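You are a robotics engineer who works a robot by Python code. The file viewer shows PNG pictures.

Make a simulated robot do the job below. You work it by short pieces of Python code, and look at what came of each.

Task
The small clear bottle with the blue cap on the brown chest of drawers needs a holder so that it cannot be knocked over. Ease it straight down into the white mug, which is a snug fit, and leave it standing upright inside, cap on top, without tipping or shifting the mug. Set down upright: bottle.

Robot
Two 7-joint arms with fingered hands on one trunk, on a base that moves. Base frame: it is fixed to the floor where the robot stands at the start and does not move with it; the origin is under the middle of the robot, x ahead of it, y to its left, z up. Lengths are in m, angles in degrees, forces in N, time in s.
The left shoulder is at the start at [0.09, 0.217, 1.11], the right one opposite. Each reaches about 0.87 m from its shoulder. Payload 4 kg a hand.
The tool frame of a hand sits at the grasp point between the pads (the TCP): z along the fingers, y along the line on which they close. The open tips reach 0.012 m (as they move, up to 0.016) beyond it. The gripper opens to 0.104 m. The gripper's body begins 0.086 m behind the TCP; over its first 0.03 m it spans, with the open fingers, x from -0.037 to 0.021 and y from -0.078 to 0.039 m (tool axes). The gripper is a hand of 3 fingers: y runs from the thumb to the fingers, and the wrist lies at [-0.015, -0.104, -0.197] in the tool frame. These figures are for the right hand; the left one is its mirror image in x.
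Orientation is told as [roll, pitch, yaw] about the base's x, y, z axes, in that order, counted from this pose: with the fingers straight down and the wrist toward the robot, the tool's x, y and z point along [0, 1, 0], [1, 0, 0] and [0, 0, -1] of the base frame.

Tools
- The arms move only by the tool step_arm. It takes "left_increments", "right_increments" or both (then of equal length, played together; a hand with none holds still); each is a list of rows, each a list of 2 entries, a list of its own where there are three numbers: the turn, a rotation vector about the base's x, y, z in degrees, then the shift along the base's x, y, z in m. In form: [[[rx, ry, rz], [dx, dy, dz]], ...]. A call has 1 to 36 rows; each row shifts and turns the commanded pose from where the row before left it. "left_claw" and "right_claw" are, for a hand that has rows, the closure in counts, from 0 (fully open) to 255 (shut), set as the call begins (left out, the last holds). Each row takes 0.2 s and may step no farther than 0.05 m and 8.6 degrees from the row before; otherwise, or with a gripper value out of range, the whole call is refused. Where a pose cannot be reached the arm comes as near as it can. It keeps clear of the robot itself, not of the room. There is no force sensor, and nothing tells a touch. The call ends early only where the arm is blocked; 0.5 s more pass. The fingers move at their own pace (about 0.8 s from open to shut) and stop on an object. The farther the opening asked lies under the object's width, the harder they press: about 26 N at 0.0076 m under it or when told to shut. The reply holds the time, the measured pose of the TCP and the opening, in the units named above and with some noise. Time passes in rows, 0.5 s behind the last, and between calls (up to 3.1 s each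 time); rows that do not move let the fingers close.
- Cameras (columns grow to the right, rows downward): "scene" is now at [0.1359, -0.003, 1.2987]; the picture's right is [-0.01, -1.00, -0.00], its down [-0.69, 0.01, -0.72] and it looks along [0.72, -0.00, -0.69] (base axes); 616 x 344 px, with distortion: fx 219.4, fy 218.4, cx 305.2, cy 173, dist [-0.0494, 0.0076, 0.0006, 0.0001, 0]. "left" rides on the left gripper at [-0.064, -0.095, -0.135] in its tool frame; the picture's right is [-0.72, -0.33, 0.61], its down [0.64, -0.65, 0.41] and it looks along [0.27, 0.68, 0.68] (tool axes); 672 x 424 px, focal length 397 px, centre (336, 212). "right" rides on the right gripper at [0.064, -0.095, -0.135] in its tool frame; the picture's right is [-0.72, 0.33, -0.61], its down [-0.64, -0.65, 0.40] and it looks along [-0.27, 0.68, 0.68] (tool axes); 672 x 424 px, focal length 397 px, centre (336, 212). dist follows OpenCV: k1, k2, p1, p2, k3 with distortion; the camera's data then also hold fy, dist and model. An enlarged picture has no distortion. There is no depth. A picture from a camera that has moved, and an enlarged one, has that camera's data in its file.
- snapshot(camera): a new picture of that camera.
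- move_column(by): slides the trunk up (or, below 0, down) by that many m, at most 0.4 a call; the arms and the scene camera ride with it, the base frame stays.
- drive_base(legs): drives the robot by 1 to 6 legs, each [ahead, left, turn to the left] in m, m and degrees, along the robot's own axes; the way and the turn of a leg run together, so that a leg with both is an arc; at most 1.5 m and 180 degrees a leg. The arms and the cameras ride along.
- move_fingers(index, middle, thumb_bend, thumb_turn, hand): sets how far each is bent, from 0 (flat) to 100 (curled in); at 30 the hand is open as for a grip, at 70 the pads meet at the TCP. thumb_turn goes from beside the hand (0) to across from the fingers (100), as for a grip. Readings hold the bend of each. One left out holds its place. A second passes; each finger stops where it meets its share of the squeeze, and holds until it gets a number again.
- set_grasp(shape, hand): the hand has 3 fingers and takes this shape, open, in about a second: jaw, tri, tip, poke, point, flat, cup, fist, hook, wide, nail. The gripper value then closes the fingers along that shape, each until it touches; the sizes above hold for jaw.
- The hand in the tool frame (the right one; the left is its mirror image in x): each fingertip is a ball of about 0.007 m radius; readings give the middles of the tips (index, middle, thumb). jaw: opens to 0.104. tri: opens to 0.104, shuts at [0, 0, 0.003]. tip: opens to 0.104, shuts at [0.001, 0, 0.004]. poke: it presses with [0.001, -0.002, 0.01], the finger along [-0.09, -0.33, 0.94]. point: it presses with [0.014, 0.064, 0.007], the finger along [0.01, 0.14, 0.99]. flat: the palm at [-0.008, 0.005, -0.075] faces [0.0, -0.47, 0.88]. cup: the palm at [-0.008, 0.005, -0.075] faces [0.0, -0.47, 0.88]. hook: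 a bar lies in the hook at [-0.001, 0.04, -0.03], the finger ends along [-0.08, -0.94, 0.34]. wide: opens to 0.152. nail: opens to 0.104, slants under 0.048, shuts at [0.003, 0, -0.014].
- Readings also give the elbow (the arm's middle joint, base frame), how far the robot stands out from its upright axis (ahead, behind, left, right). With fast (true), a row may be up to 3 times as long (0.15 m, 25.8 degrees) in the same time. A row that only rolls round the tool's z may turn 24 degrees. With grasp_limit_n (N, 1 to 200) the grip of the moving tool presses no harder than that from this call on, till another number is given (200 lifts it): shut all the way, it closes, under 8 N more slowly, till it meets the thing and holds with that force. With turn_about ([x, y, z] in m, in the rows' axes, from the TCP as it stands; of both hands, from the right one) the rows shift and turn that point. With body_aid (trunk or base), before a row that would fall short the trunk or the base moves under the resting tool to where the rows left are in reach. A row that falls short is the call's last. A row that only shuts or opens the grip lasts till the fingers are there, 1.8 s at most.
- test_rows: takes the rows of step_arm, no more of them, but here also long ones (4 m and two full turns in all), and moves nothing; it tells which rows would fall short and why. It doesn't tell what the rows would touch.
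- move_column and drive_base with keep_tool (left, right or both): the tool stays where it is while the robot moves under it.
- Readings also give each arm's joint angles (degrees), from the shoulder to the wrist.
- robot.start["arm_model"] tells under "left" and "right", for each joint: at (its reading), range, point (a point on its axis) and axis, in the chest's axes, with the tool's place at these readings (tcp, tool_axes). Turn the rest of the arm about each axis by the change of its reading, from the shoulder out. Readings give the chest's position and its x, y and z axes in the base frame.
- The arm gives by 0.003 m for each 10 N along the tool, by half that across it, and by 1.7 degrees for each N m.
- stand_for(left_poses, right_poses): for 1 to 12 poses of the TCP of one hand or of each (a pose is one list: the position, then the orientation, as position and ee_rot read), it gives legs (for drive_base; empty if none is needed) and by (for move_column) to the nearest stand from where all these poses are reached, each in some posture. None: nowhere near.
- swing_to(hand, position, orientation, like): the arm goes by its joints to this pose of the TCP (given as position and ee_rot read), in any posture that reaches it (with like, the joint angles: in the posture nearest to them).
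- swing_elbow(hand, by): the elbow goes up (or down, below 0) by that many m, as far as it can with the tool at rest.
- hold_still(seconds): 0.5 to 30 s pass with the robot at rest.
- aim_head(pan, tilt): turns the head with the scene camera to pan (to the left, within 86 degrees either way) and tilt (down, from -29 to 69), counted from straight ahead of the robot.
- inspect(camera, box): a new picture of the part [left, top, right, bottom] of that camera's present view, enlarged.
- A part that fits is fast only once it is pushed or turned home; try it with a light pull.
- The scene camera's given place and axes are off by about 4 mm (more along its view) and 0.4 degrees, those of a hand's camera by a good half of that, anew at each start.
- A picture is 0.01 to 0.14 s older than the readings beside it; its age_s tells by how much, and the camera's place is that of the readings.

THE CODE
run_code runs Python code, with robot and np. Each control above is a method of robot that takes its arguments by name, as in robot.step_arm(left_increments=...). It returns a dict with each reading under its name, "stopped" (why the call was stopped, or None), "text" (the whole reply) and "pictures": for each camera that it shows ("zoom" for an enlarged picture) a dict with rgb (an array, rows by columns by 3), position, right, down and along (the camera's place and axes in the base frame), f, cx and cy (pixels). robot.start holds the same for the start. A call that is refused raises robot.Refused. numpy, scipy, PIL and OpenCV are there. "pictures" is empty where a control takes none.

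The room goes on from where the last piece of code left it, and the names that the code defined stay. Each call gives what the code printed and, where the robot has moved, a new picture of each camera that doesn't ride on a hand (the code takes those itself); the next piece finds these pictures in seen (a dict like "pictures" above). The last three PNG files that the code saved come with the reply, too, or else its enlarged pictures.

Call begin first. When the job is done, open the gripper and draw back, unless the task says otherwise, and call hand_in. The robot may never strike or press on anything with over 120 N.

Request:
begin()

```text
The code runs in /workdir/runs/start0.
clock: 0.0
left_position: [0.62, -0.0272, 1.0982]
left_ee_rot: [0.0, 0.1, 0.0]
left_opening: 0.1036
left_shape: jaw
left_bend: [30.0, 30.0, 30.0, 97.0]
left_fingertips: [[-0.006, 0.0578, 0.0033], [0.0108, 0.0587, 0.0038], [0.0005, -0.0595, 0.0016]]
left_joint angles: [105.2, 38.4, -68.7, 84.0, -105.5, 87.9, -112.1]
left_elbow: [0.3856, 0.2775, 1.2221]
right_position: [0.3743, -0.4848, 1.0787]
right_ee_rot: [0.0, 0.1, 0.1]
right_opening: 0.1036
right_shape: jaw
right_bend: [30.0, 30.0, 30.0, 97.0]
right_fingertips: [[0.0057, 0.0583, 0.0029], [-0.0117, 0.0597, 0.0041], [0.0004, -0.0594, 0.0019]]
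right_joint angles: [-18.3, 79.8, 60.9, 115.9, 91.0, -97.0, 13.7]
right_elbow: [0.0375, -0.5425, 1.0541]
trunk travel left (down, up): [-0.5, 0.44]
robot x, y, heading: [0.0014, 0.0021, -0.2]
stands out: [0.697, 0.305, 0.339, 0.604]
chest position: [0.0015, -0.0019, 1.0838]
chest axes: [[1.0, 0.0, -0.0021], [0.0, 1.0, 0.0019], [0.0021, -0.0019, 1.0]]
head pan, tilt: [-0.3, 43.8]
at 0 s; pictures: scene
```

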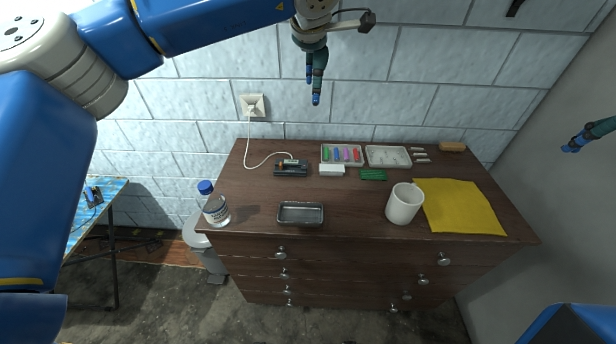

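```python
import json
s=robot.start
for k,v in s.items():
    if k not in('pictures','text'): print(k, v)
p=s['pictures']['scene']
print({k:v for k,v in p.items() if k!='rgb'})
z1=robot.inspect(camera='scene',box=[170,160,270,240])
z2=robot.inspect(camera='scene',box=[360,165,460,245])
z3=robot.inspect(camera='scene',box=[170,110,560,330])
for z in (z1,z2,z3): print({k:v for k,v in z['pictures']['zoom'].items() if k!='rgb'}, z['pictures']['zoom']['rgb'].shape)
```

```text
stopped None
clock 0.0
left_position [0.62, -0.0272, 1.0982]
left_ee_rot [0.0, 0.1, 0.0]
left_opening 0.1036
left_shape jaw
left_bend [30.0, 30.0, 30.0, 97.0]
left_fingertips [[-0.006, 0.0578, 0.0033], [0.0108, 0.0587, 0.0038], [0.0005, -0.0595, 0.0016]]
left_joint angles [105.2, 38.4, -68.7, 84.0, -105.5, 87.9, -112.1]
left_elbow [0.3856, 0.2775, 1.2221]
right_position [0.3743, -0.4848, 1.0787]
right_ee_rot [0.0, 0.1, 0.1]
right_opening 0.1036
right_shape jaw
right_bend [30.0, 30.0, 30.0, 97.0]
right_fingertips [[0.0057, 0.0583, 0.0029], [-0.0117, 0.0597, 0.0041], [0.0004, -0.0594, 0.0019]]
right_joint angles [-18.3, 79.8, 60.9, 115.9, 91.0, -97.0, 13.7]
right_elbow [0.0375, -0.5425, 1.0541]
trunk travel left (down, up) [-0.5, 0.44]
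robot x, y, heading [0.0014, 0.0021, -0.2]
stands out [0.697, 0.305, 0.339, 0.604]
chest position [0.0015, -0.0019, 1.0838]
chest axes [[1.0, 0.0, -0.0021], [0.0, 1.0, 0.0019], [0.0021, -0.0019, 1.0]]
head pan, tilt [-0.3, 43.8]
arm_model {'left': {'at': [105.21, 38.42, -68.66, 84.05, -105.53, 87.89, -112.09], 'range': [[-66.0, 170.0], [-23.0, 147.0], [-147.0, 147.0], [2.0, 144.0], [-164.0, 164.0], [-115.0, 115.0], [-172.0, 172.0]], 'point': [[0.0677, 0.1571, 0.0007], [0.0876, 0.2194, 0.0256], [0.1739, 0.2458, 0.0584], [0.3821, 0.2785, 0.14], [0.4412, 0.1949, 0.1702], [0.5112, -0.0065, 0.2138], [0.5444, -0.0066, 0.17]], 'axis': [[0.0006, -0.9559, -0.2937], [-0.2643, -0.2834, 0.9219], [-0.8988, -0.2744, -0.342], [0.3735, -0.0705, -0.925], [-0.3217, 0.9254, -0.2004], [0.7383, 0.3776, 0.5589], [-0.6043, 0.0023, 0.7967]], 'slides': [False, False, False, False, False, False, False], 'tcp': [0.6162, -0.0222, 0.0169], 'tool_axes': [[0.0001, 1.0, -0.0029], [1.0, -0.0001, 0.0031], [0.0031, -0.0029, -1.0]]}, 'right': {'at': [-18.26, 79.77, 60.94, 115.91, 90.97, -96.95, 13.67], 'range': [[-66.0, 170.0], [-23.0, 147.0], [-147.0, 147.0], [2.0, 144.0], [-164.0, 164.0], [-115.0, 115.0], [-172.0, 172.0]], 'point': [[0.0677, -0.1529, 0.0013], [0.0613, -0.2226, 0.0024], [0.0474, -0.3164, -0.0124], [0.0363, -0.5417, -0.0264], [0.1128, -0.5465, 0.0478], [0.2641, -0.4948, 0.1954], [0.2973, -0.4949, 0.1515]], 'axis': [[-0.0006, -0.9548, 0.2974], [-0.9503, 0.0932, 0.2971], [-0.144, -0.9775, -0.1539], [-0.6965, -0.0104, 0.7175], [0.6952, 0.2378, 0.6783], [0.1894, -0.971, 0.1462], [0.6041, -0.0022, -0.7969]], 'slides': [False, False, False, False, False, False, False], 'tcp': [0.3691, -0.4803, -0.0016], 'tool_axes': [[-0.0011, 1.0, -0.0035], [1.0, 0.0011, 0.0029], [0.0029, -0.0035, -1.0]]}}
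{'position': array([ 0.1359, -0.003 ,  1.2987]), 'right': array([-0.0054, -1.    , -0.0019]), 'down': array([-0.6934,  0.0052, -0.7206]), 'along': array([ 0.7206, -0.0026, -0.6934]), 'f': 219.4, 'cx': 305.2, 'cy': 173.0, 'fy': 218.4, 'dist': array([-0.0494,  0.0076,  0.0006,  0.0001,  0.    ]), 'model': 'radial', 'age_s': 0.045}
{'position': array([ 0.1359, -0.003 ,  1.2987]), 'right': array([-0.0054, -1.    , -0.0019]), 'down': array([-0.6934,  0.0052, -0.7206]), 'along': array([ 0.7206, -0.0026, -0.6934]), 'f': 925.0, 'cx': 673.7, 'cy': 56.4, 'age_s': 0.045} (346, 616, 3)
{'position': array([ 0.1359, -0.003 ,  1.2987]), 'right': array([-0.0054, -1.    , -0.0019]), 'down': array([-0.6934,  0.0052, -0.7206]), 'along': array([ 0.7206, -0.0026, -0.6934]), 'f': 920.1, 'cx': -141.1, 'cy': 34.9, 'age_s': 0.045} (346, 616, 3)
{'position': array([ 0.1359, -0.003 ,  1.2987]), 'right': array([-0.0054, -1.    , -0.0019]), 'down': array([-0.6934,  0.0052, -0.7206]), 'along': array([ 0.7206, -0.0026, -0.6934]), 'f': 321.1, 'cx': 210.5, 'cy': 98.7, 'age_s': 0.045} (346, 616, 3)
at 0 s; pictures: 002_zoom.png, 003_zoom.png, 004_zoom.png
```

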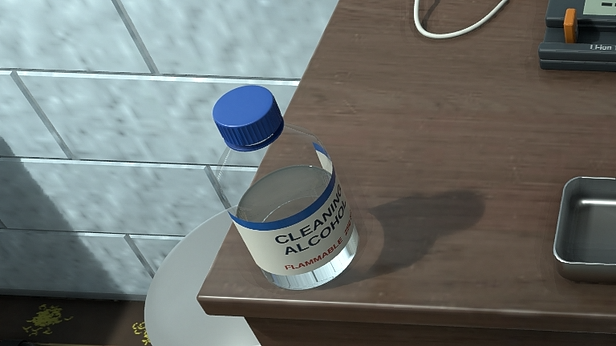

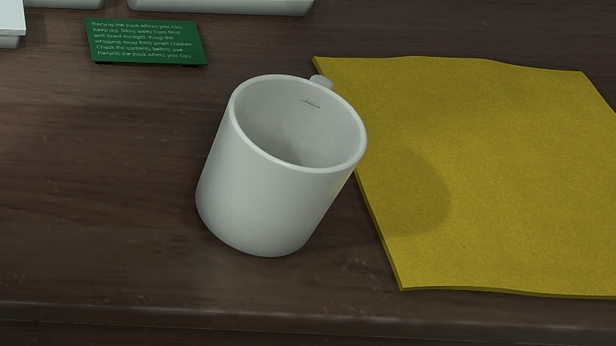

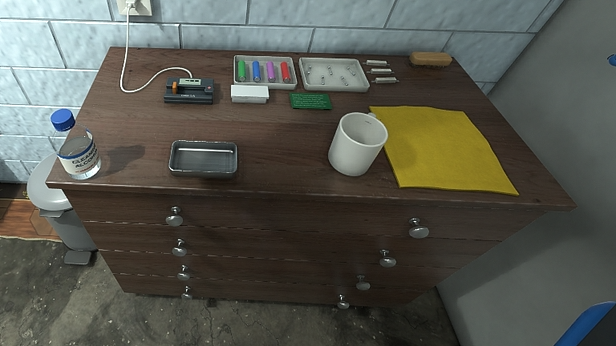

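```python
from PIL import Image
import cv2
from scipy.spatial.transform import Rotation as Rot
np.set_printoptions(precision=4,suppress=True)
P={}
def save(p,name,scale=1):
    im=Image.fromarray(p['rgb'])
    if scale!=1: im=im.resize((int(im.width*scale),int(im.height*scale)),Image.LANCZOS)
    im.save(name+'.png'); P[name]=p
def snap(cam,name,scale=1):
    r=robot.snapshot(camera=cam); p=r['pictures'][cam]; save(p,name,scale); return p
def zoom(cam,box,name,scale=1):
    r=robot.inspect(camera=cam,box=[int(b) for b in box]); p=r['pictures']['zoom']; save(p,name,scale); return p
def ray(p,u,v):
    fy=p.get('fy',p['f'])
    if 'dist' in p and p['dist'] is not None:
        K=np.array([[p['f'],0,p['cx']],[0,fy,p['cy']],[0,0,1]])
        x,y=cv2.undistortPoints(np.array([[[u,v]]],float),K,np.array(p['dist'],float))[0,0]
    else: x,y=(u-p['cx'])/p['f'],(v-p['cy'])/fy
    d=np.array(p['along'])+x*np.array(p['right'])+y*np.array(p['down'])
    return np.array(p['position']),d/np.linalg.norm(d)
def proj(p,X):
    X=np.atleast_2d(X)-np.array(p['position'])
    c=np.stack([X@p['right'],X@p['down'],X@p['along']],1)
    x,y=c[:,0]/c[:,2],c[:,1]/c[:,2]
    if 'dist' in p and p['dist'] is not None:
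        k1,k2,p1,p2,k3=p['dist']; r2=x*x+y*y; k=1+k1*r2+k2*r2**2+k3*r2**3
        x,y=x*k+2*p1*x*y+p2*(r2+2*x*x), y*k+p1*(r2+2*y*y)+2*p2*x*y
    return np.stack([p['cx']+p['f']*x,p['cy']+p.get('fy',p['f'])*y],1)
def onz(p,u,v,z):
    o,d=ray(p,u,v); return o+d*(z-o[2])/d[2]
def tri(obs):
    A=np.zeros((3,3));b=np.zeros(3)
    rs=[ray(*o) for o in obs]
    for o,d in rs:
        M=np.eye(3)-np.outer(d,d);A+=M;b+=M@o
    X=np.linalg.solve(A,b)
    return X,[np.linalg.norm(np.cross(X-o,d)) for o,d in rs]
P['s0']=s['pictures']['scene'];P['z1']=z1['pictures']['zoom'];P['z2']=z2['pictures']['zoom'];P['z3']=z3['pictures']['zoom']
for c in('left','right'):
    p=snap(c,c+'0'); print({k:v for k,v in p.items() if k!='rgb'})
```

```text
{'position': array([ 0.5268, -0.0902,  1.2328]), 'right': array([-0.325 , -0.7182, -0.6153]), 'down': array([-0.653 ,  0.641 , -0.4033]), 'along': array([ 0.6841,  0.2707, -0.6773]), 'f': 396.7, 'cx': 336.0, 'cy': 212.0, 'age_s': 0.039}
{'position': array([ 0.2784, -0.4204,  1.2138]), 'right': array([ 0.3263, -0.7195,  0.6131]), 'down': array([-0.6536, -0.6403, -0.4036]), 'along': array([ 0.6829, -0.2689, -0.6792]), 'f': 396.7, 'cx': 336.0, 'cy': 212.0, 'age_s': 0.05}
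at 0 s; pictures: left0.png, right0.png
```

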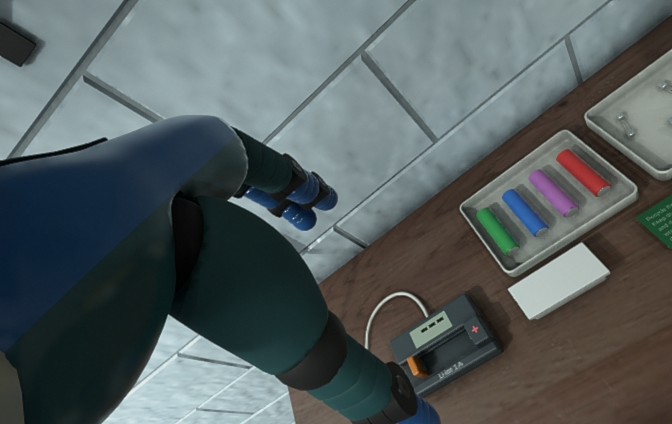

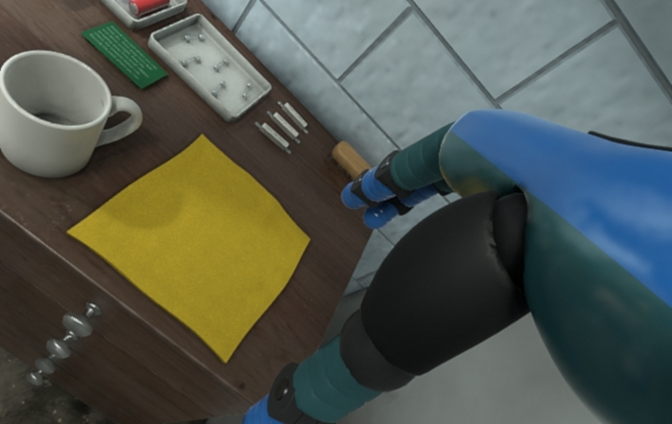

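```python
for a,b in [((400,187),(68,232)),((518,194),(226,363)),((370,106),(202,134)),((463,110),(310,240))]:
    print(tri([(P['z3'],*a),(P['right0'],*b)]))
print('mug rim',tri([(P['z2'],298,122),(P['right0'],55,89)]))
print('green card',tri([(P['z2'],207,65),(P['right0'],141,89)]),tri([(P['z2'],84,17),(P['right0'],102,20)]))
zoom('right',[0,20,200,200],'rz0')
```

```text
(array([ 0.4452, -0.3484,  0.7774]), [np.float64(0.0014748186835208882), np.float64(0.0014748186835208661)])
(array([ 0.4303, -0.5581,  0.7723]), [np.float64(0.0006288040041763995), np.float64(0.0006288040041762829)])
(array([ 0.6507, -0.3673,  0.7814]), [np.float64(0.002644501986366092), np.float64(0.002644501986365782)])
(array([ 0.6398, -0.5772,  0.7744]), [np.float64(0.00013795297262199927), np.float64(0.000137952972621814)])
mug rim (array([ 0.5012, -0.2702,  0.8743]), [np.float64(0.0016874714604098611), np.float64(0.0016874714604099997)])
green card (array([ 0.6413, -0.2781,  0.7814]), [np.float64(0.0027838321685691144), np.float64(0.002783832168569091)]) (array([ 0.6822, -0.1876,  0.7912]), [np.float64(0.0004473628745396741), np.float64(0.0004473628745394735)])
at 0 s; pictures: rz0.png
```

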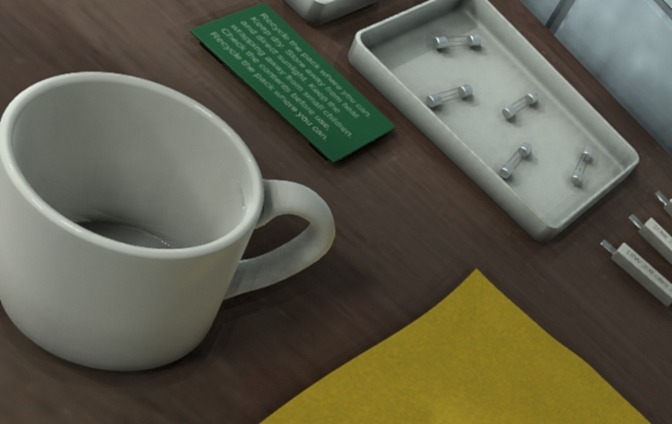

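```python
zt=0.774
p=P['z1']
for n,uv in dict(bfront=(305,290),bright=(358,245),bleft=(266,272),corner=(198,298),edge=(610,319),edgel=(340,0)).items(): print(n,onz(p,*uv,zt))
for z in(0.89,0.9,0.91,0.92,0.93): print(z,onz(p,244,105,z),onz(p,213,112,z),onz(p,275,98,z))
p=P['z2']
for uv in[(229,105),(367,140),(275,74),(320,173)]: print(onz(p,*uv,0.874))
for uv in[(265,257),(196,200)]: print(onz(p,*uv,zt))
zoom('scene',[185,172,245,232],'bz',1.5)
```

```text
bfront [0.4644 0.2354 0.774 ]
bright [0.499  0.2093 0.774 ]
bleft [0.4782 0.2649 0.774 ]
corner [0.459  0.3027 0.774 ]
edge [0.4422 0.0366 0.774 ]
edgel [0.7545 0.2864 0.774 ]
0.89 [0.5201 0.2556 0.89  ] [0.5145 0.2724 0.89  ] [0.5259 0.2387 0.89  ]
0.9 [0.5107 0.2493 0.9   ] [0.5053 0.2656 0.9   ] [0.5163 0.2327 0.9   ]
0.91 [0.5013 0.243  0.91  ] [0.496  0.2589 0.91  ] [0.5068 0.2268 0.91  ]
0.92 [0.4919 0.2367 0.92  ] [0.4867 0.2522 0.92  ] [0.4972 0.2209 0.92  ]
0.93 [0.4825 0.2303 0.93  ] [0.4775 0.2454 0.93  ] [0.4877 0.215  0.93  ]
[ 0.5133 -0.2323  0.874 ]
[ 0.485 -0.306  0.874]
[ 0.5394 -0.2694  0.874 ]
[ 0.4607 -0.2692  0.874 ]
[ 0.4688 -0.2706  0.774 ]
[ 0.5145 -0.2375  0.774 ]
at 0 s; pictures: bz.png
```

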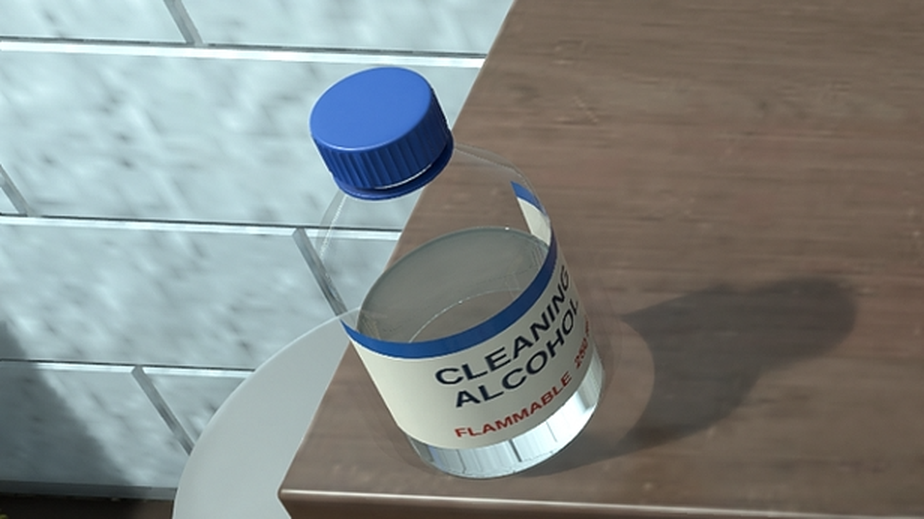

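```python
R0=np.array([[0,1,0],[1,0,0],[0,0,-1]],float).T
def Rof(rpy): return Rot.from_euler('xyz',rpy,degrees=True).as_matrix()@R0
def rpyof(R): return Rot.from_matrix(R@R0.T).as_euler('xyz',degrees=True)
last=dict(s)
def upd(r):
    global last
    for k,v in r.items():
        if k not in('pictures',): last[k]=v
    return r
def rows_between(p0,r0,p1,r1,step=0.03,ang=6,n=None):
    dp=np.array(p1,float)-np.array(p0,float)
    rv=Rot.from_matrix(Rof(r1)@Rof(r0).T).as_rotvec(degrees=True)
    if n is None: n=max(1,int(np.ceil(max(np.linalg.norm(dp)/step,np.linalg.norm(rv)/ang))))
    return [[list(map(float,rv/n)),list(map(float,dp/n))] for _ in range(n)]
def pose(h): return np.array(last[h+'_position']),np.array(last[h+'_ee_rot'])
def show(h): print(h,last[h+'_position'],last[h+'_ee_rot'],'open',last[h+'_opening'],'J',last[h+'_joint angles'],'elb',last[h+'_elbow'],'stopped',last['stopped'],'t',last['clock'])
def go(h,p,rpy=None,step=0.03,ang=6,**kw):
    p0,r0=pose(h)
    if rpy is None: rpy=r0
    rows=rows_between(p0,r0,p,rpy,step,ang)
    for i in range(0,len(rows),36):
        r=upd(robot.step_arm(**{h+'_increments':rows[i:i+36]},**kw))
        if r['stopped']: print(r['text']);break
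    show(h); return r
def test(h,wps):
    p0,r0=pose(h);rows=[]
    for p,r in wps:
        rows+=rows_between(p0,r0,p,r,n=1);p0,r0=p,r
    print(robot.test_rows(**{h+'_increments':rows})['text'])
test('left',[([0.496,0.241,1.05],[0,0,0]),([0.496,0.241,0.90],[0,0,0]),([0.496,0.241,1.05],[0,0,0]),([0.5,-0.27,1.05],[0,0,0]),([0.5,-0.27,0.90],[0,0,0])])
test('left',[([0.496,0.241,1.05],[0,0,-30]),([0.496,0.241,0.90],[0,0,-30]),([0.496,0.241,1.05],[0,0,-30]),([0.5,-0.27,1.05],[0,0,-45]),([0.5,-0.27,0.90],[0,0,-45])])
test('right',[([0.52,-0.33,1.02],[0,25,0])])
```

```text
every row is in reach
left fingertips at the last pose, as now bent (base frame): [[0.558, -0.274, 0.898], [0.559, -0.257, 0.897], [0.441, -0.268, 0.899]]
every row is in reach
left fingertips at the last pose, as now bent (base frame): [[0.536, -0.313, 0.898], [0.549, -0.302, 0.897], [0.458, -0.226, 0.899]]
every row is in reach
right fingertips at the last pose, as now bent (base frame): [[0.569, -0.323, 0.994], [0.57, -0.34, 0.993], [0.464, -0.328, 1.044]]
at 0 s; pictures: scene
```

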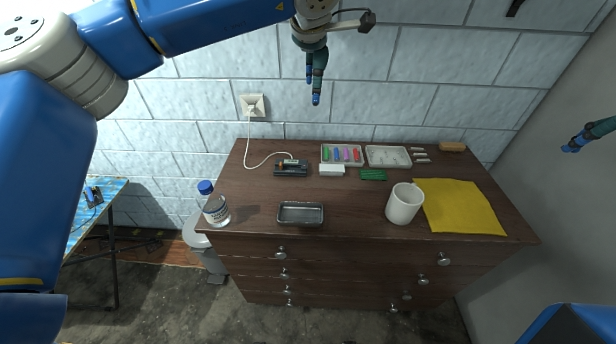

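```python
go('left',[0.496,0.241,1.05],[0,0,0])
go('right',[0.52,-0.33,1.02],[0,25,0])
p=snap('right','r1',1.5); q=snap('left','l1',1.5)
c=proj(p,[0.5,-0.27,0.874])[0]; print(c,p['position'])
zoom('right',[c[0]-110,c[1]-80,c[0]+110,c[1]+80],'r1z',1.5)
```

```text
left [0.4964, 0.2434, 1.0538] [0.0, 0.1, 0.0] open 0.1036 J [85.1, 93.0, -58.9, 127.5, -95.4, 76.9, -121.5] elb [0.1977, 0.5081, 1.1962] stopped None t 3.2
right [0.5184, -0.3284, 1.0202] [-0.2, 24.9, 0.1] open 0.1034 J [-40.4, 140.6, 40.2, 91.6, 126.4, -66.9, 21.1] elb [0.1981, -0.4305, 1.2896] stopped None t 5.4
[169.7526 244.419 ] [ 0.4887 -0.2638  1.1826]
at 5 s; pictures: scene, r1.png, l1.png, r1z.png
```

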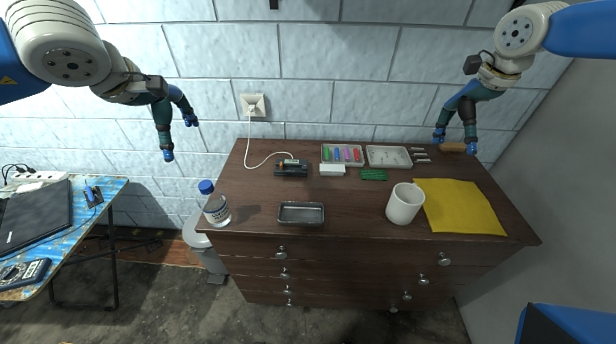

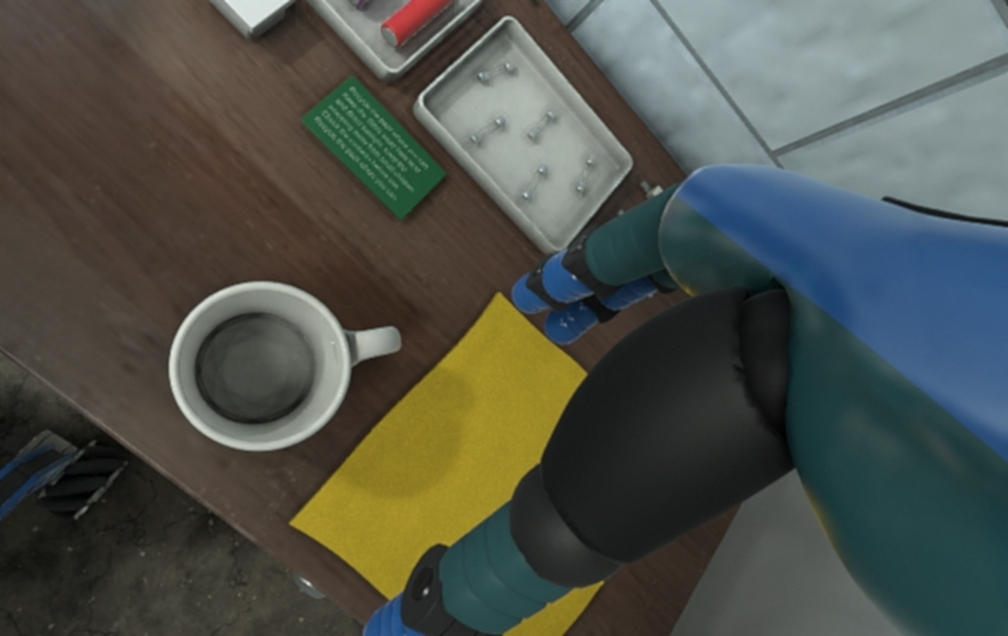

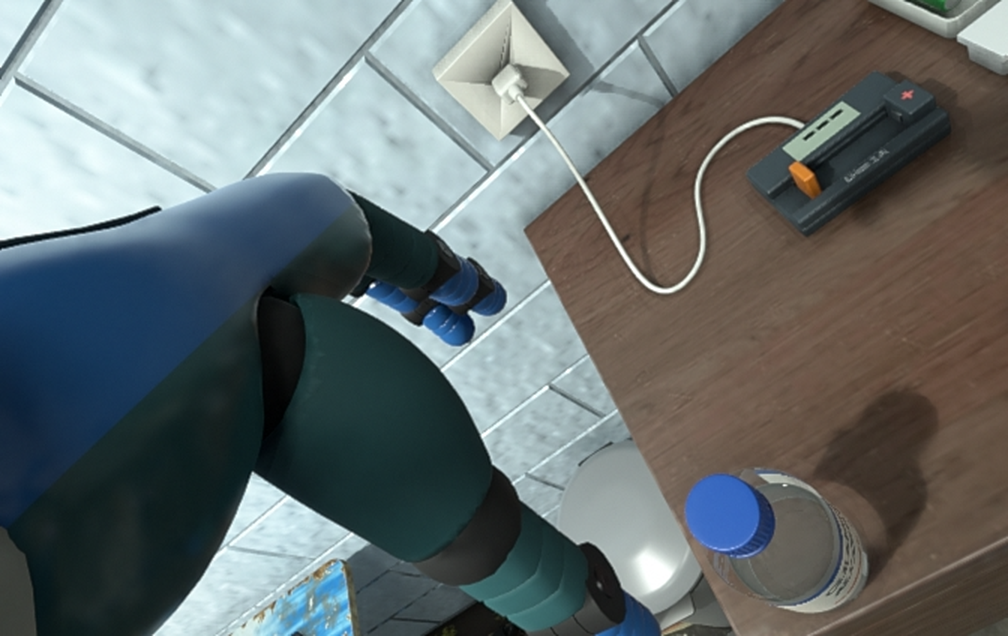

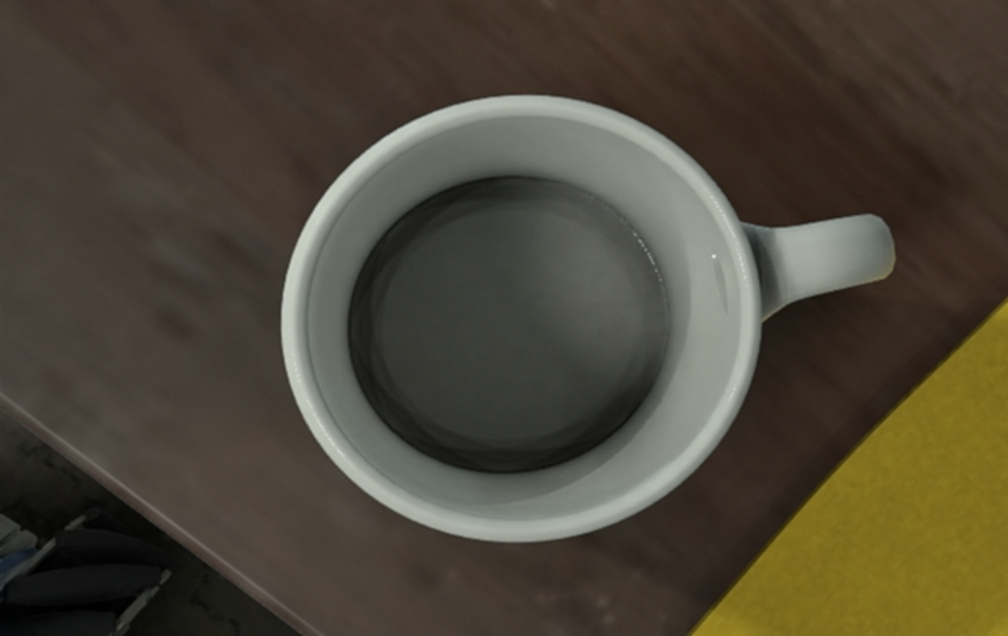

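```python
def zoom_at(cam,X,hw,name,scale=1,asp=None):
    p=robot.snapshot(camera=cam)['pictures'][cam]; P[name+'_full']=p
    H,W=p['rgb'].shape[:2]
    c=proj(p,X)[0]; hh=hw*H/W
    l=min(max(0,c[0]-hw),W-2*hw); t=min(max(0,c[1]-hh),H-2*hh)
    return zoom(cam,[l,t,l+2*hw,t+2*hh],name,scale)
zoom_at('left',[0.496,0.241,0.86],110,'lb1',1.5)
go('left',[0.47,0.26,1.0],[0,0,0])
zoom_at('left',[0.496,0.241,0.86],140,'lb2',1.5)
go('right',[0.46,-0.40,0.98],[0,5,10])
zoom_at('right',[0.5,-0.27,0.84],140,'rm2',1.5)
```

```text
left [0.4712, 0.2595, 0.9976] [-0.1, 0.1, 0.0] open 0.1036 J [77.6, 99.9, -60.9, 135.8, -100.8, 68.7, -118.6] elb [0.1574, 0.5181, 1.1939] stopped None t 6.4
right [0.4584, -0.4024, 0.9825] [0.4, 4.7, 9.7] open 0.1034 J [-29.5, 100.5, 39.8, 116.1, 96.6, -63.5, 16.6] elb [0.0727, -0.5365, 1.1537] stopped None t 8.5
at 9 s; pictures: scene, lb1.png, lb2.png, rm2.png
```

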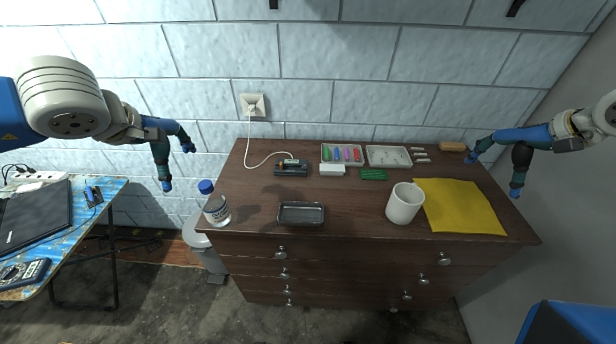

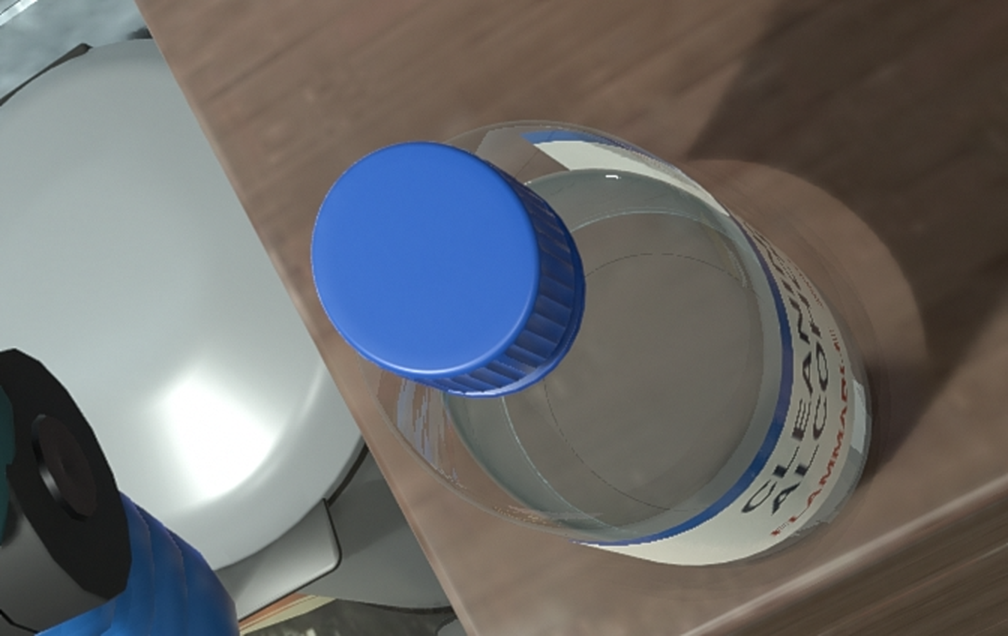

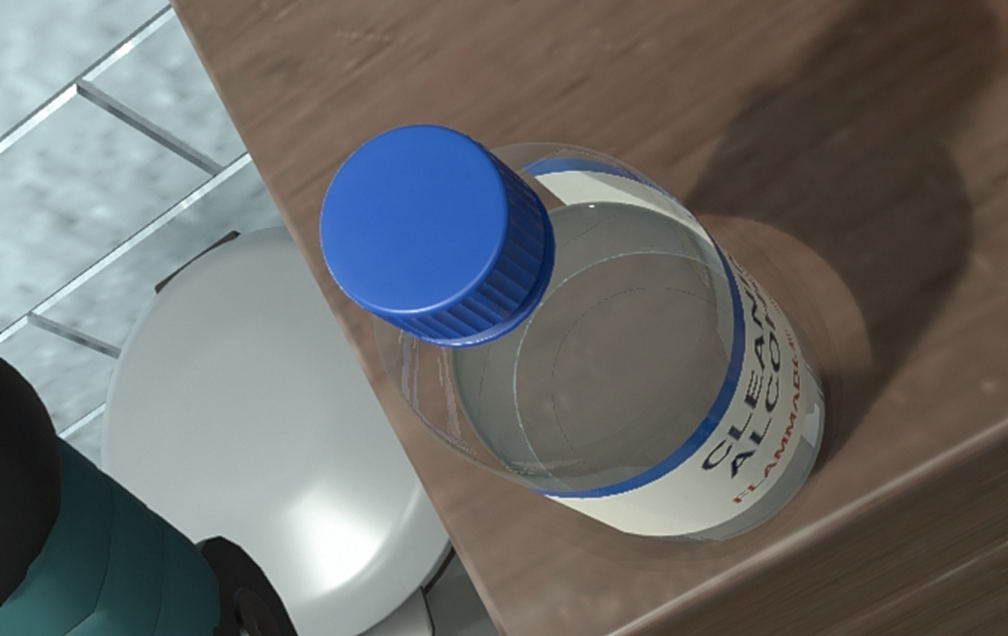

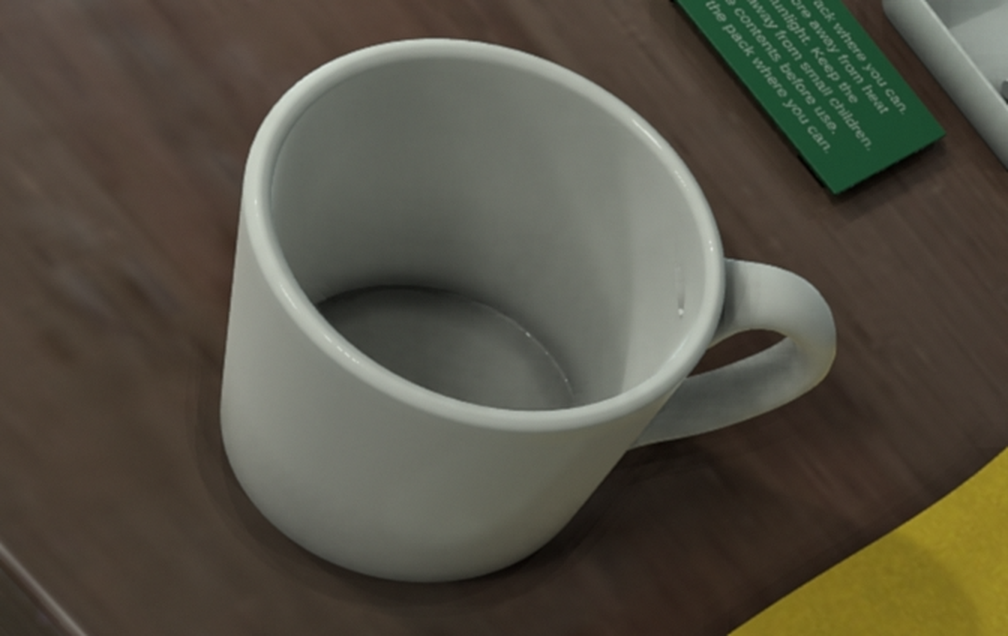

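```python
from scipy.optimize import least_squares
from scipy.ndimage import map_coordinates, gaussian_filter
def sc(pts,k=1.5): return (np.array(pts,float)+0.5)/k-0.5
def fitcirc(obs,x0,fix={}):
    rays=[ray(P[n],*uv) for n,pts in obs for uv in pts]
    O=np.array([r[0] for r in rays]);D=np.array([r[1] for r in rays])
    free=[i for i in range(4) if i not in fix]
    def full(x):
        y=np.array(x0,float); y[free]=x
        for k,v in fix.items(): y[k]=v
        return y
    def res(x):
        y=full(x); X=O+D*((y[2]-O[:,2])/D[:,2])[:,None]
        return np.hypot(X[:,0]-y[0],X[:,1]-y[1])-y[3]
    r=least_squares(res,np.array(x0,float)[free],loss='soft_l1',f_scale=0.0005)
    return full(r.x),np.sqrt(np.mean(r.fun**2))
cap1=('lb1',sc([(311,255),(420,141),(538,262),(430,375),(345,172),(505,180),(500,352),(345,340)]))
cap2=('lb2',sc([(320,230),(425,125),(505,212),(402,314),(350,160),(480,152),(475,280),(340,285)]))
cap3=('bz',sc([(310,120),(392,67),(434,100),(352,150),(340,80),(405,135)]))
print(fitcirc([cap1,cap2],[0.5,0.24,0.91,0.016]))
print(fitcirc([cap1,cap2,cap3],[0.5,0.24,0.91,0.016]))
lab1=('lb1',sc([(600,546),(680,535),(750,485),(785,410),(790,340),(770,275),(530,140),(600,140)]))
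lab2=('lb2',sc([(560,496),(640,487),(705,445),(740,375),(742,310),(720,255),(540,175),(600,172)]))
lab3=('bz',sc([(350,338),(400,358),(470,341),(530,302),(556,262),(515,194)]))
print('label',fitcirc([lab1,lab2],[0.5,0.24,0.85,0.032]),fitcirc([lab1,lab2,lab3],[0.5,0.24,0.85,0.032]))
def circ(c,n=90,a0=0,a1=360):
    t=np.radians(np.linspace(a0,a1,n,endpoint=(a1-a0<360)))
    return np.stack([c[0]+c[3]*np.cos(t),c[1]+c[3]*np.sin(t),np.full(n,c[2])],1)
def overlay(name,curves,out,k=1.5):
    p=P[name]; im=cv2.resize(p['rgb'],None,fx=k,fy=k,interpolation=cv2.INTER_CUBIC).copy()
    cols=[(255,0,0),(0,255,0),(255,255,0),(0,255,255),(255,0,255),(255,128,0)]
    for i,X in enumerate(curves):
        for u,v in (proj(p,X)+0.5)*k-0.5:
            cv2.circle(im,(int(round(u*16)),int(round(v*16))),16,cols[i%6],-1,cv2.LINE_AA,4)
    Image.fromarray(im).save(out+'.png')
m1=('r1z',sc([(281,325),(525,95),(761,300),(515,542),(350,170),(690,160),(700,465),(350,480)]))
m2=('rm2',sc([(244,190),(430,38),(724,270),(540,431),(300,78),(600,88),(680,385),(330,355)]))
m3=('z2',np.array([(229,105),(367,140),(275,74),(320,173)],float))
print('mug',fitcirc([m1,m2],[0.5,-0.27,0.87,0.04]),fitcirc([m1,m2,m3],[0.5,-0.27,0.87,0.04]))
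```

```text
(array([0.4903, 0.2333, 0.9256, 0.0157]), np.float64(0.00030298839043608317))
(array([0.4915, 0.2343, 0.9219, 0.0161]), np.float64(0.0008393354185209996))
label (array([0.491 , 0.2337, 0.8531, 0.0322]), np.float64(0.00033773035397059655)) (array([0.4913, 0.2344, 0.8518, 0.0325]), np.float64(0.0012547164762166806))
mug (array([ 0.503 , -0.273 ,  0.8787,  0.0397]), np.float64(0.0003630433022392024)) (array([ 0.5036, -0.2724,  0.8759,  0.0401]), np.float64(0.0018728380683328961))
at 9 s; pictures: none, as the robot has not moved
```

```python
for i in range(5):
    r=upd(robot.hold_still(seconds=0.5)); print(r['left_position'],r['left_ee_rot'],r['right_position'],r['right_ee_rot'],r['chest position'],r['robot x, y, heading'])
for i in range(3):
    r=robot.snapshot(camera='left'); print(r['pictures']['left']['position'],r['pictures']['left']['along'],r.get('left_position'))
print(r.keys())
test('left',[([0.48,0.25,1.0],[0,0,-45]),([0.48,0.25,1.0],[0,0,-80])])
test('left',[([0.48,0.25,1.0],[0,0,35])])
```

```text
[0.4703, 0.259, 0.9973] [0.0, 0.1, 0.0] [0.4584, -0.4022, 0.9825] [0.4, 4.7, 9.7] [0.0013, -0.001, 1.0827] [0.0014, 0.0021, -0.2]
[0.4703, 0.2591, 0.9973] [0.0, 0.1, 0.0] [0.4584, -0.4022, 0.9826] [0.4, 4.7, 9.7] [0.0013, -0.0009, 1.0827] [0.0014, 0.0021, -0.2]
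[0.4703, 0.2591, 0.9973] [0.0, 0.1, 0.0] [0.4584, -0.4022, 0.9825] [0.4, 4.7, 9.7] [0.0013, -0.0009, 1.0827] [0.0014, 0.0021, -0.2]
[0.4703, 0.2591, 0.9973] [0.0, 0.1, 0.0] [0.4584, -0.4022, 0.9825] [0.4, 4.7, 9.7] [0.0013, -0.0009, 1.0827] [0.0014, 0.0021, -0.2]
[0.4703, 0.259, 0.9973] [0.0, 0.1, 0.0] [0.4584, -0.4022, 0.9825] [0.4, 4.7, 9.7] [0.0013, -0.0009, 1.0827] [0.0014, 0.0021, -0.2]
[0.3771 0.1937 1.1327] [ 0.6826  0.2695 -0.6793] None
[0.3771 0.1937 1.1327] [ 0.6826  0.2695 -0.6793] None
[0.3771 0.1937 1.1327] [ 0.6826  0.2695 -0.6793] None
dict_keys(['stopped', 'text', 'taken', 'pictures'])
left hand would fall short: row 1, 2 (row 1: joint 7 at its end (1 is at the shoulder); short by 0.002 m and 7.0 degrees; another posture of the arm reaches the last pose; with body_aid the robot looks for a place from which the rows are in reach)
left fingertips at the last pose, as now bent (base frame): [[0.484, 0.192, 0.998], [0.501, 0.194, 0.997], [0.469, 0.308, 0.998]]
every row is in reach
left fingertips at the last pose, as now bent (base frame): [[0.53, 0.278, 0.998], [0.522, 0.293, 0.997], [0.431, 0.216, 0.998]]
at 11 s; pictures: scene
```

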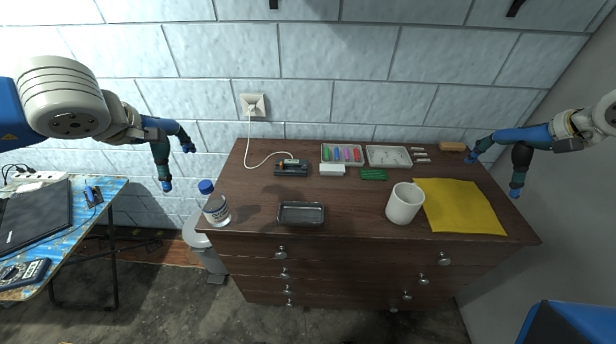

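```python
B=np.array([0.491,0.234,0.923])
go('left',[0.47,0.24,0.99],[0,0,35]); upd(robot.hold_still(seconds=0.5))
zoom_at('left',[B[0],B[1],0.86],150,'lb3',1.5)
go('left',[0.48,0.26,0.99],[0,0,-25]); upd(robot.hold_still(seconds=0.5))
zoom_at('left',[B[0],B[1],0.86],150,'lb4',1.5)
go('left',[0.491,0.234,0.965],[0,0,0]); upd(robot.hold_still(seconds=0.5)); show('left')
zoom_at('left',[B[0],B[1],0.87],170,'lb5',1.5)
```

```text
left [0.4699, 0.2384, 0.9905] [0.1, -0.1, 35.2] open 0.1036 J [84.9, 82.8, -65.1, 135.7, -107.1, 99.8, -75.6] elb [0.2489, 0.4878, 1.1824] stopped None t 12.7
left [0.4789, 0.2617, 0.9892] [-0.1, -0.4, -24.9] open 0.1036 J [73.0, 103.2, -61.6, 129.6, -86.1, 52.6, -154.9] elb [0.1378, 0.5233, 1.1922] stopped None t 15.9
left [0.4917, 0.2328, 0.9644] [0.2, 0.3, -0.2] open 0.1036 J [77.5, 91.9, -65.8, 134.3, -108.8, 69.2, -112.7] elb [0.1992, 0.5119, 1.1737] stopped None t 18.5
left [0.4917, 0.2328, 0.9644] [0.2, 0.3, -0.2] open 0.1036 J [77.5, 91.9, -65.8, 134.3, -108.8, 69.2, -112.7] elb [0.1992, 0.5119, 1.1737] stopped None t 19.0
at 19 s; pictures: scene, lb3.png, lb4.png, lb5.png
```

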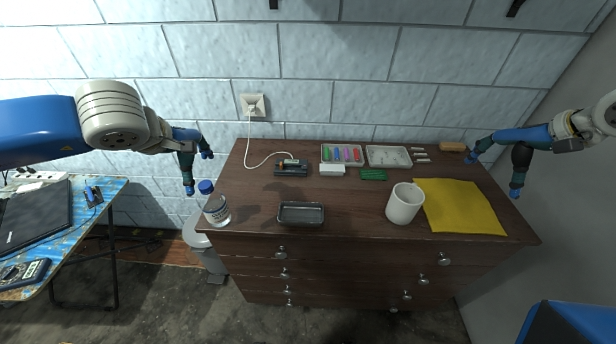

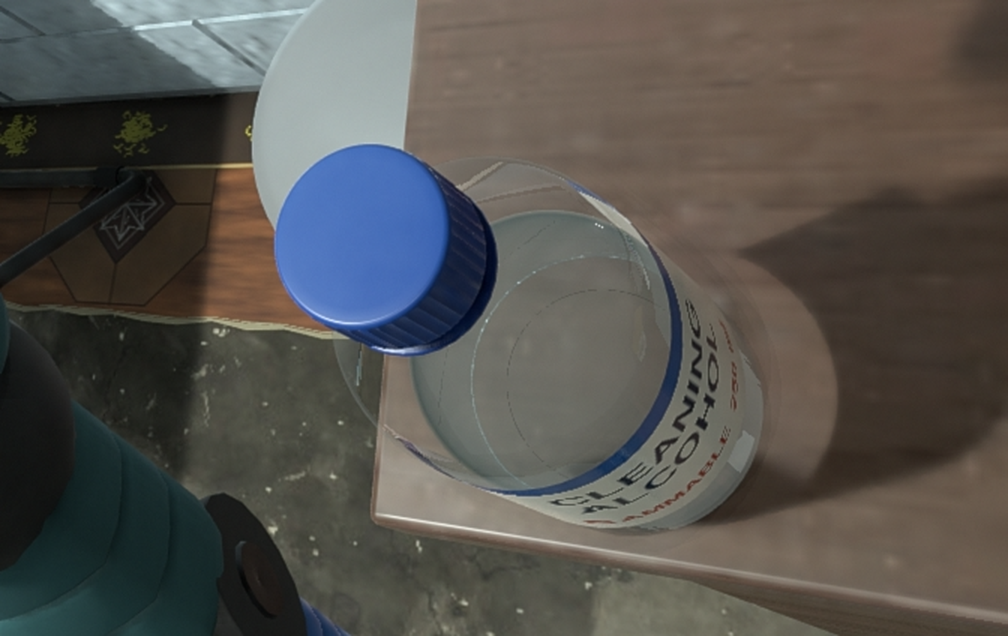

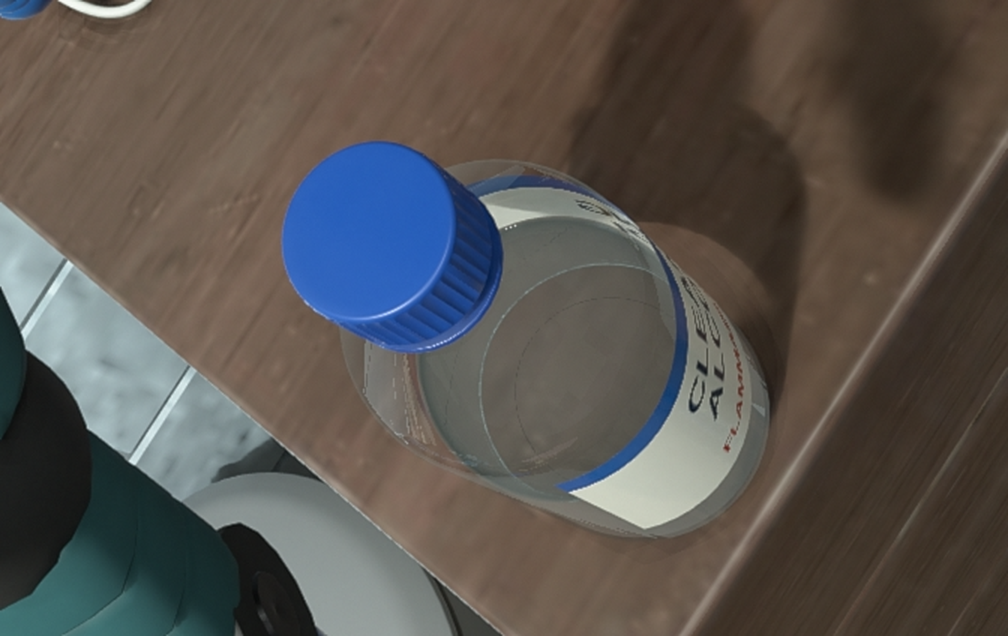

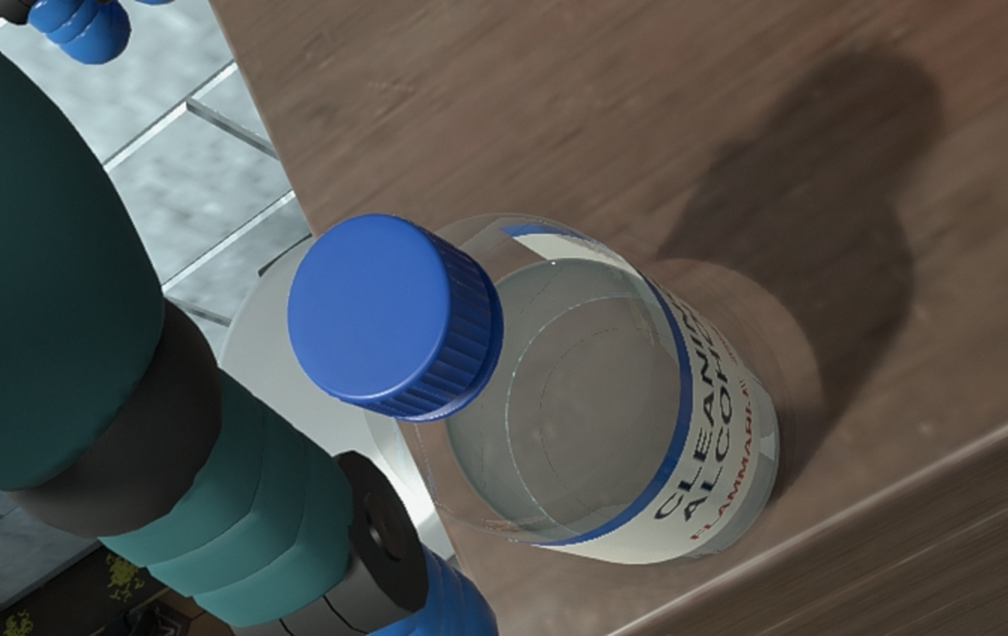

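```python
def edgepts(name,X,fn,half=8,sign=1,minmag=0):
    """refine projected curve X along its normal to the strongest step of fn(rgb); sign +1: value falls going outward"""
    p=P[name]; img=gaussian_filter(fn(p['rgb'].astype(float)),0.8)
    uv=proj(p,X); t=np.gradient(uv,axis=0); t/=np.linalg.norm(t,axis=1)[:,None]
    n=np.stack([t[:,1],-t[:,0]],1)
    cen=fn.__dict__.get('cen')
    out=[];ss=np.arange(-half,half+.01,0.25)
    # outward = away from curvature centre
    acc=np.gradient(t,axis=0); sgn=-np.sign(np.median(np.sum(acc*n,1))); n=n*sgn
    H,W=img.shape
    for q,m in zip(uv,n):
        if not(half<q[0]<W-half and half<q[1]<H-half): continue
        pr=map_coordinates(img,[q[1]+ss*m[1],q[0]+ss*m[0]],order=3)
        g=-sign*np.gradient(pr,ss); i=np.argmax(g)
        if 0<i<len(ss)-1 and g[i]>minmag: out.append(q+ss[i]*m)
    return np.array(out)
blue=lambda a:a[...,2]-a[...,0]
lum=lambda a:a.mean(2)
def az(p,c): d=np.array(p['position'])[:2]-np.array(c[:2]); return np.degrees(np.arctan2(d[1],d[0]))
names=['lb1','lb2','lb3','lb4','lb5']
cap=np.array([0.4903,0.2333,0.9256,0.0157]); lab=np.array([0.491,0.2337,0.8531,0.0322]); ring=np.array([0.4905,0.2335,0.905,0.0165]); labb=np.array([0.491,0.2337,0.795,0.0322])
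obs={'cap':[],'lab':[],'ring':[]}
for n in names:
    a=az(P[n],cap)
    obs['cap'].append((n,edgepts(n,circ(cap,40,a+105,a+255),blue,half=10,minmag=5)))
    obs['ring'].append((n,edgepts(n,circ(ring,40,a-60,a+60),blue,half=10,minmag=5)))
    obs['lab'].append((n,edgepts(n,circ(lab,40,a-55 if n!='lb4' else a-20,a+55),blue,half=6,minmag=5)))
for k,x0 in(('cap',cap),('ring',ring),('lab',lab)):
    print(k,[len(o[1]) for o in obs[k]],fitcirc(obs[k],x0))
def adj(p,d):
    q=dict(p); Rc=np.stack([p['right'],p['down'],p['along']],1)
    q['position']=np.array(p['position'])+Rc@d[:3]
    Rn=Rc@Rot.from_rotvec(d[3:]).as_matrix()
    q['right'],q['down'],q['along']=Rn.T
    return q
def rays(p,uv):
    uv=np.array(uv,float)
    x=(uv[:,0]-p['cx'])/p['f'];y=(uv[:,1]-p['cy'])/p.get('fy',p['f'])
    return np.array(p['position']),np.array(p['along'])+x[:,None]*np.array(p['right'])+y[:,None]*np.array(p['down'])
def cres(p,uv,c):
    o,D=rays(p,uv);X=o+D*((c[2]-o[2])/D[:,2])[:,None]
    return np.hypot(X[:,0]-c[0],X[:,1]-c[1])-c[3]
def res(x):
    out=[]
    for j,k in enumerate(('cap','ring','lab')):
        c=[x[0],x[1],x[2+2*j],x[3+2*j]]
        for n,uv in obs[k]: out.append(cres(adj(P[n],x[8:14]),uv,c)/0.0003/3)
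    out.append(x[8:11]/0.0025);out.append(x[11:14]/np.radians(0.25))
    return np.concatenate(out)
r=least_squares(res,np.r_[0.491,0.234,0.925,0.0157,0.905,0.0165,0.853,0.0322,np.zeros(6)],loss='soft_l1',x_scale=0.001)
print(r.x,np.sqrt(np.mean(r.fun**2))*0.9,'mm', np.sqrt(np.diag(np.linalg.inv(r.jac.T@r.jac))))
xb=r.x
P['t']=adj(P['lb5'],xb[8:14])
overlay('t',[circ([xb[0],xb[1],xb[2+2*j],xb[3+2*j]]) for j in range(3)]+[circ([xb[0],xb[1],0.778,0.032])],'ov')
```

```text
cap [40, 40, 40, 40, 40] (array([0.4903, 0.2343, 0.9249, 0.0158]), np.float64(0.0005062573480534349))
ring [40, 40, 40, 40, 40] (array([0.4904, 0.2345, 0.9056, 0.0165]), np.float64(0.0005219095522215103))
lab [40, 40, 40, 40, 40] (array([0.4896, 0.2336, 0.8541, 0.0312]), np.float64(0.0005292102200687624))
[ 0.4903  0.2348  0.9224  0.016   0.9029  0.016   0.8509  0.0313  0.0043
 -0.0022  0.0022 -0.0163 -0.015  -0.0055] 0.4186334894208716 mm [0.0002 0.0002 0.0044 0.0002 0.0044 0.0003 0.0045 0.0003 0.0027 0.0019
 0.0031 0.0034 0.003  0.0026]
at 19 s; pictures: ov.png
```

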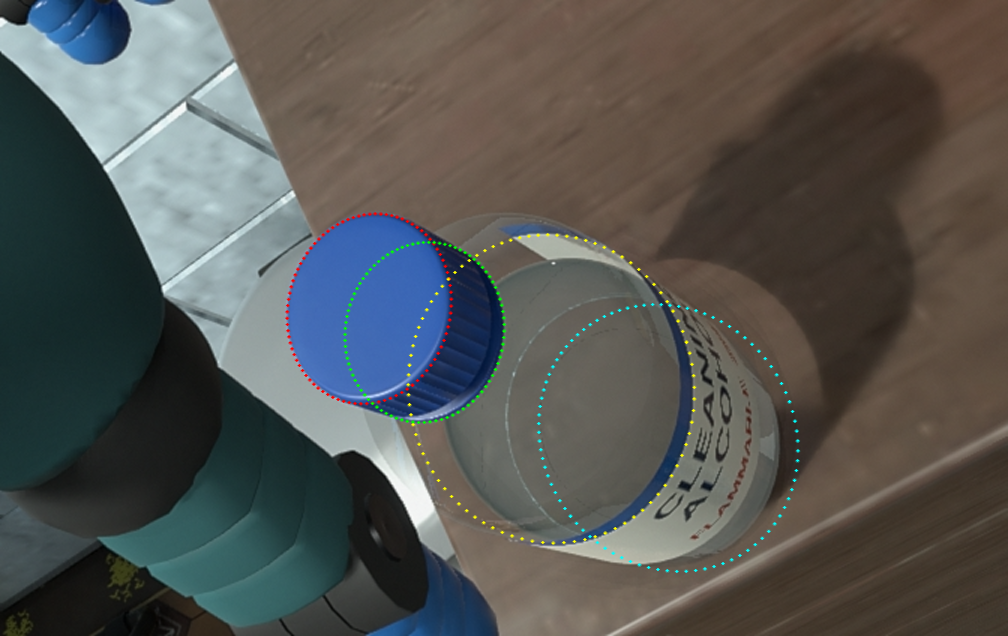

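```python
Z=[[0,0,0],[0,0,0]]
def settle(h,p,rpy,tol=0.0006,it=3,**kw):
    for i in range(it):
        p0,r0=pose(h)
        if np.linalg.norm(p0-p)<tol and np.linalg.norm(Rot.from_matrix(Rof(rpy)@Rof(r0).T).as_rotvec(degrees=True))<0.25: break
        rows=rows_between(p0,r0,p,rpy,0.008,2)+[Z]*2
        r=upd(robot.step_arm(**{h+'_increments':rows},**kw))
        if r['stopped']: print(r['text']);break
    show(h)
r=upd(robot.step_arm(left_increments=[Z]*3,left_claw=115)); show('left'); print(r['left_fingertips'])
settle('left',np.array([0.490,0.2325,0.945]),[0,0,0])
zoom_at('left',[0.49,0.234,0.91],170,'g1',1.5)
zoom_at('scene',[0.49,0.234,0.91],52,'g1s',1.5)
```

```text
left [0.4916, 0.233, 0.9638] [0.2, 0.3, -0.2] open 0.0565 J [77.6, 91.9, -65.7, 134.3, -108.7, 69.3, -112.7] elb [0.1992, 0.5119, 1.1737] stopped None t 21.3
[[-0.0064, 0.0359, 0.0045], [0.0113, 0.0361, 0.0036], [0.0004, -0.0359, 0.0026]]
left [0.4902, 0.2314, 0.9444] [-0.1, 0.0, -0.1] open 0.0565 J [75.1, 91.5, -66.8, 135.5, -112.8, 67.8, -110.3] elb [0.2034, 0.5148, 1.1727] stopped None t 24.0
at 24 s; pictures: scene, g1.png, g1s.png
```

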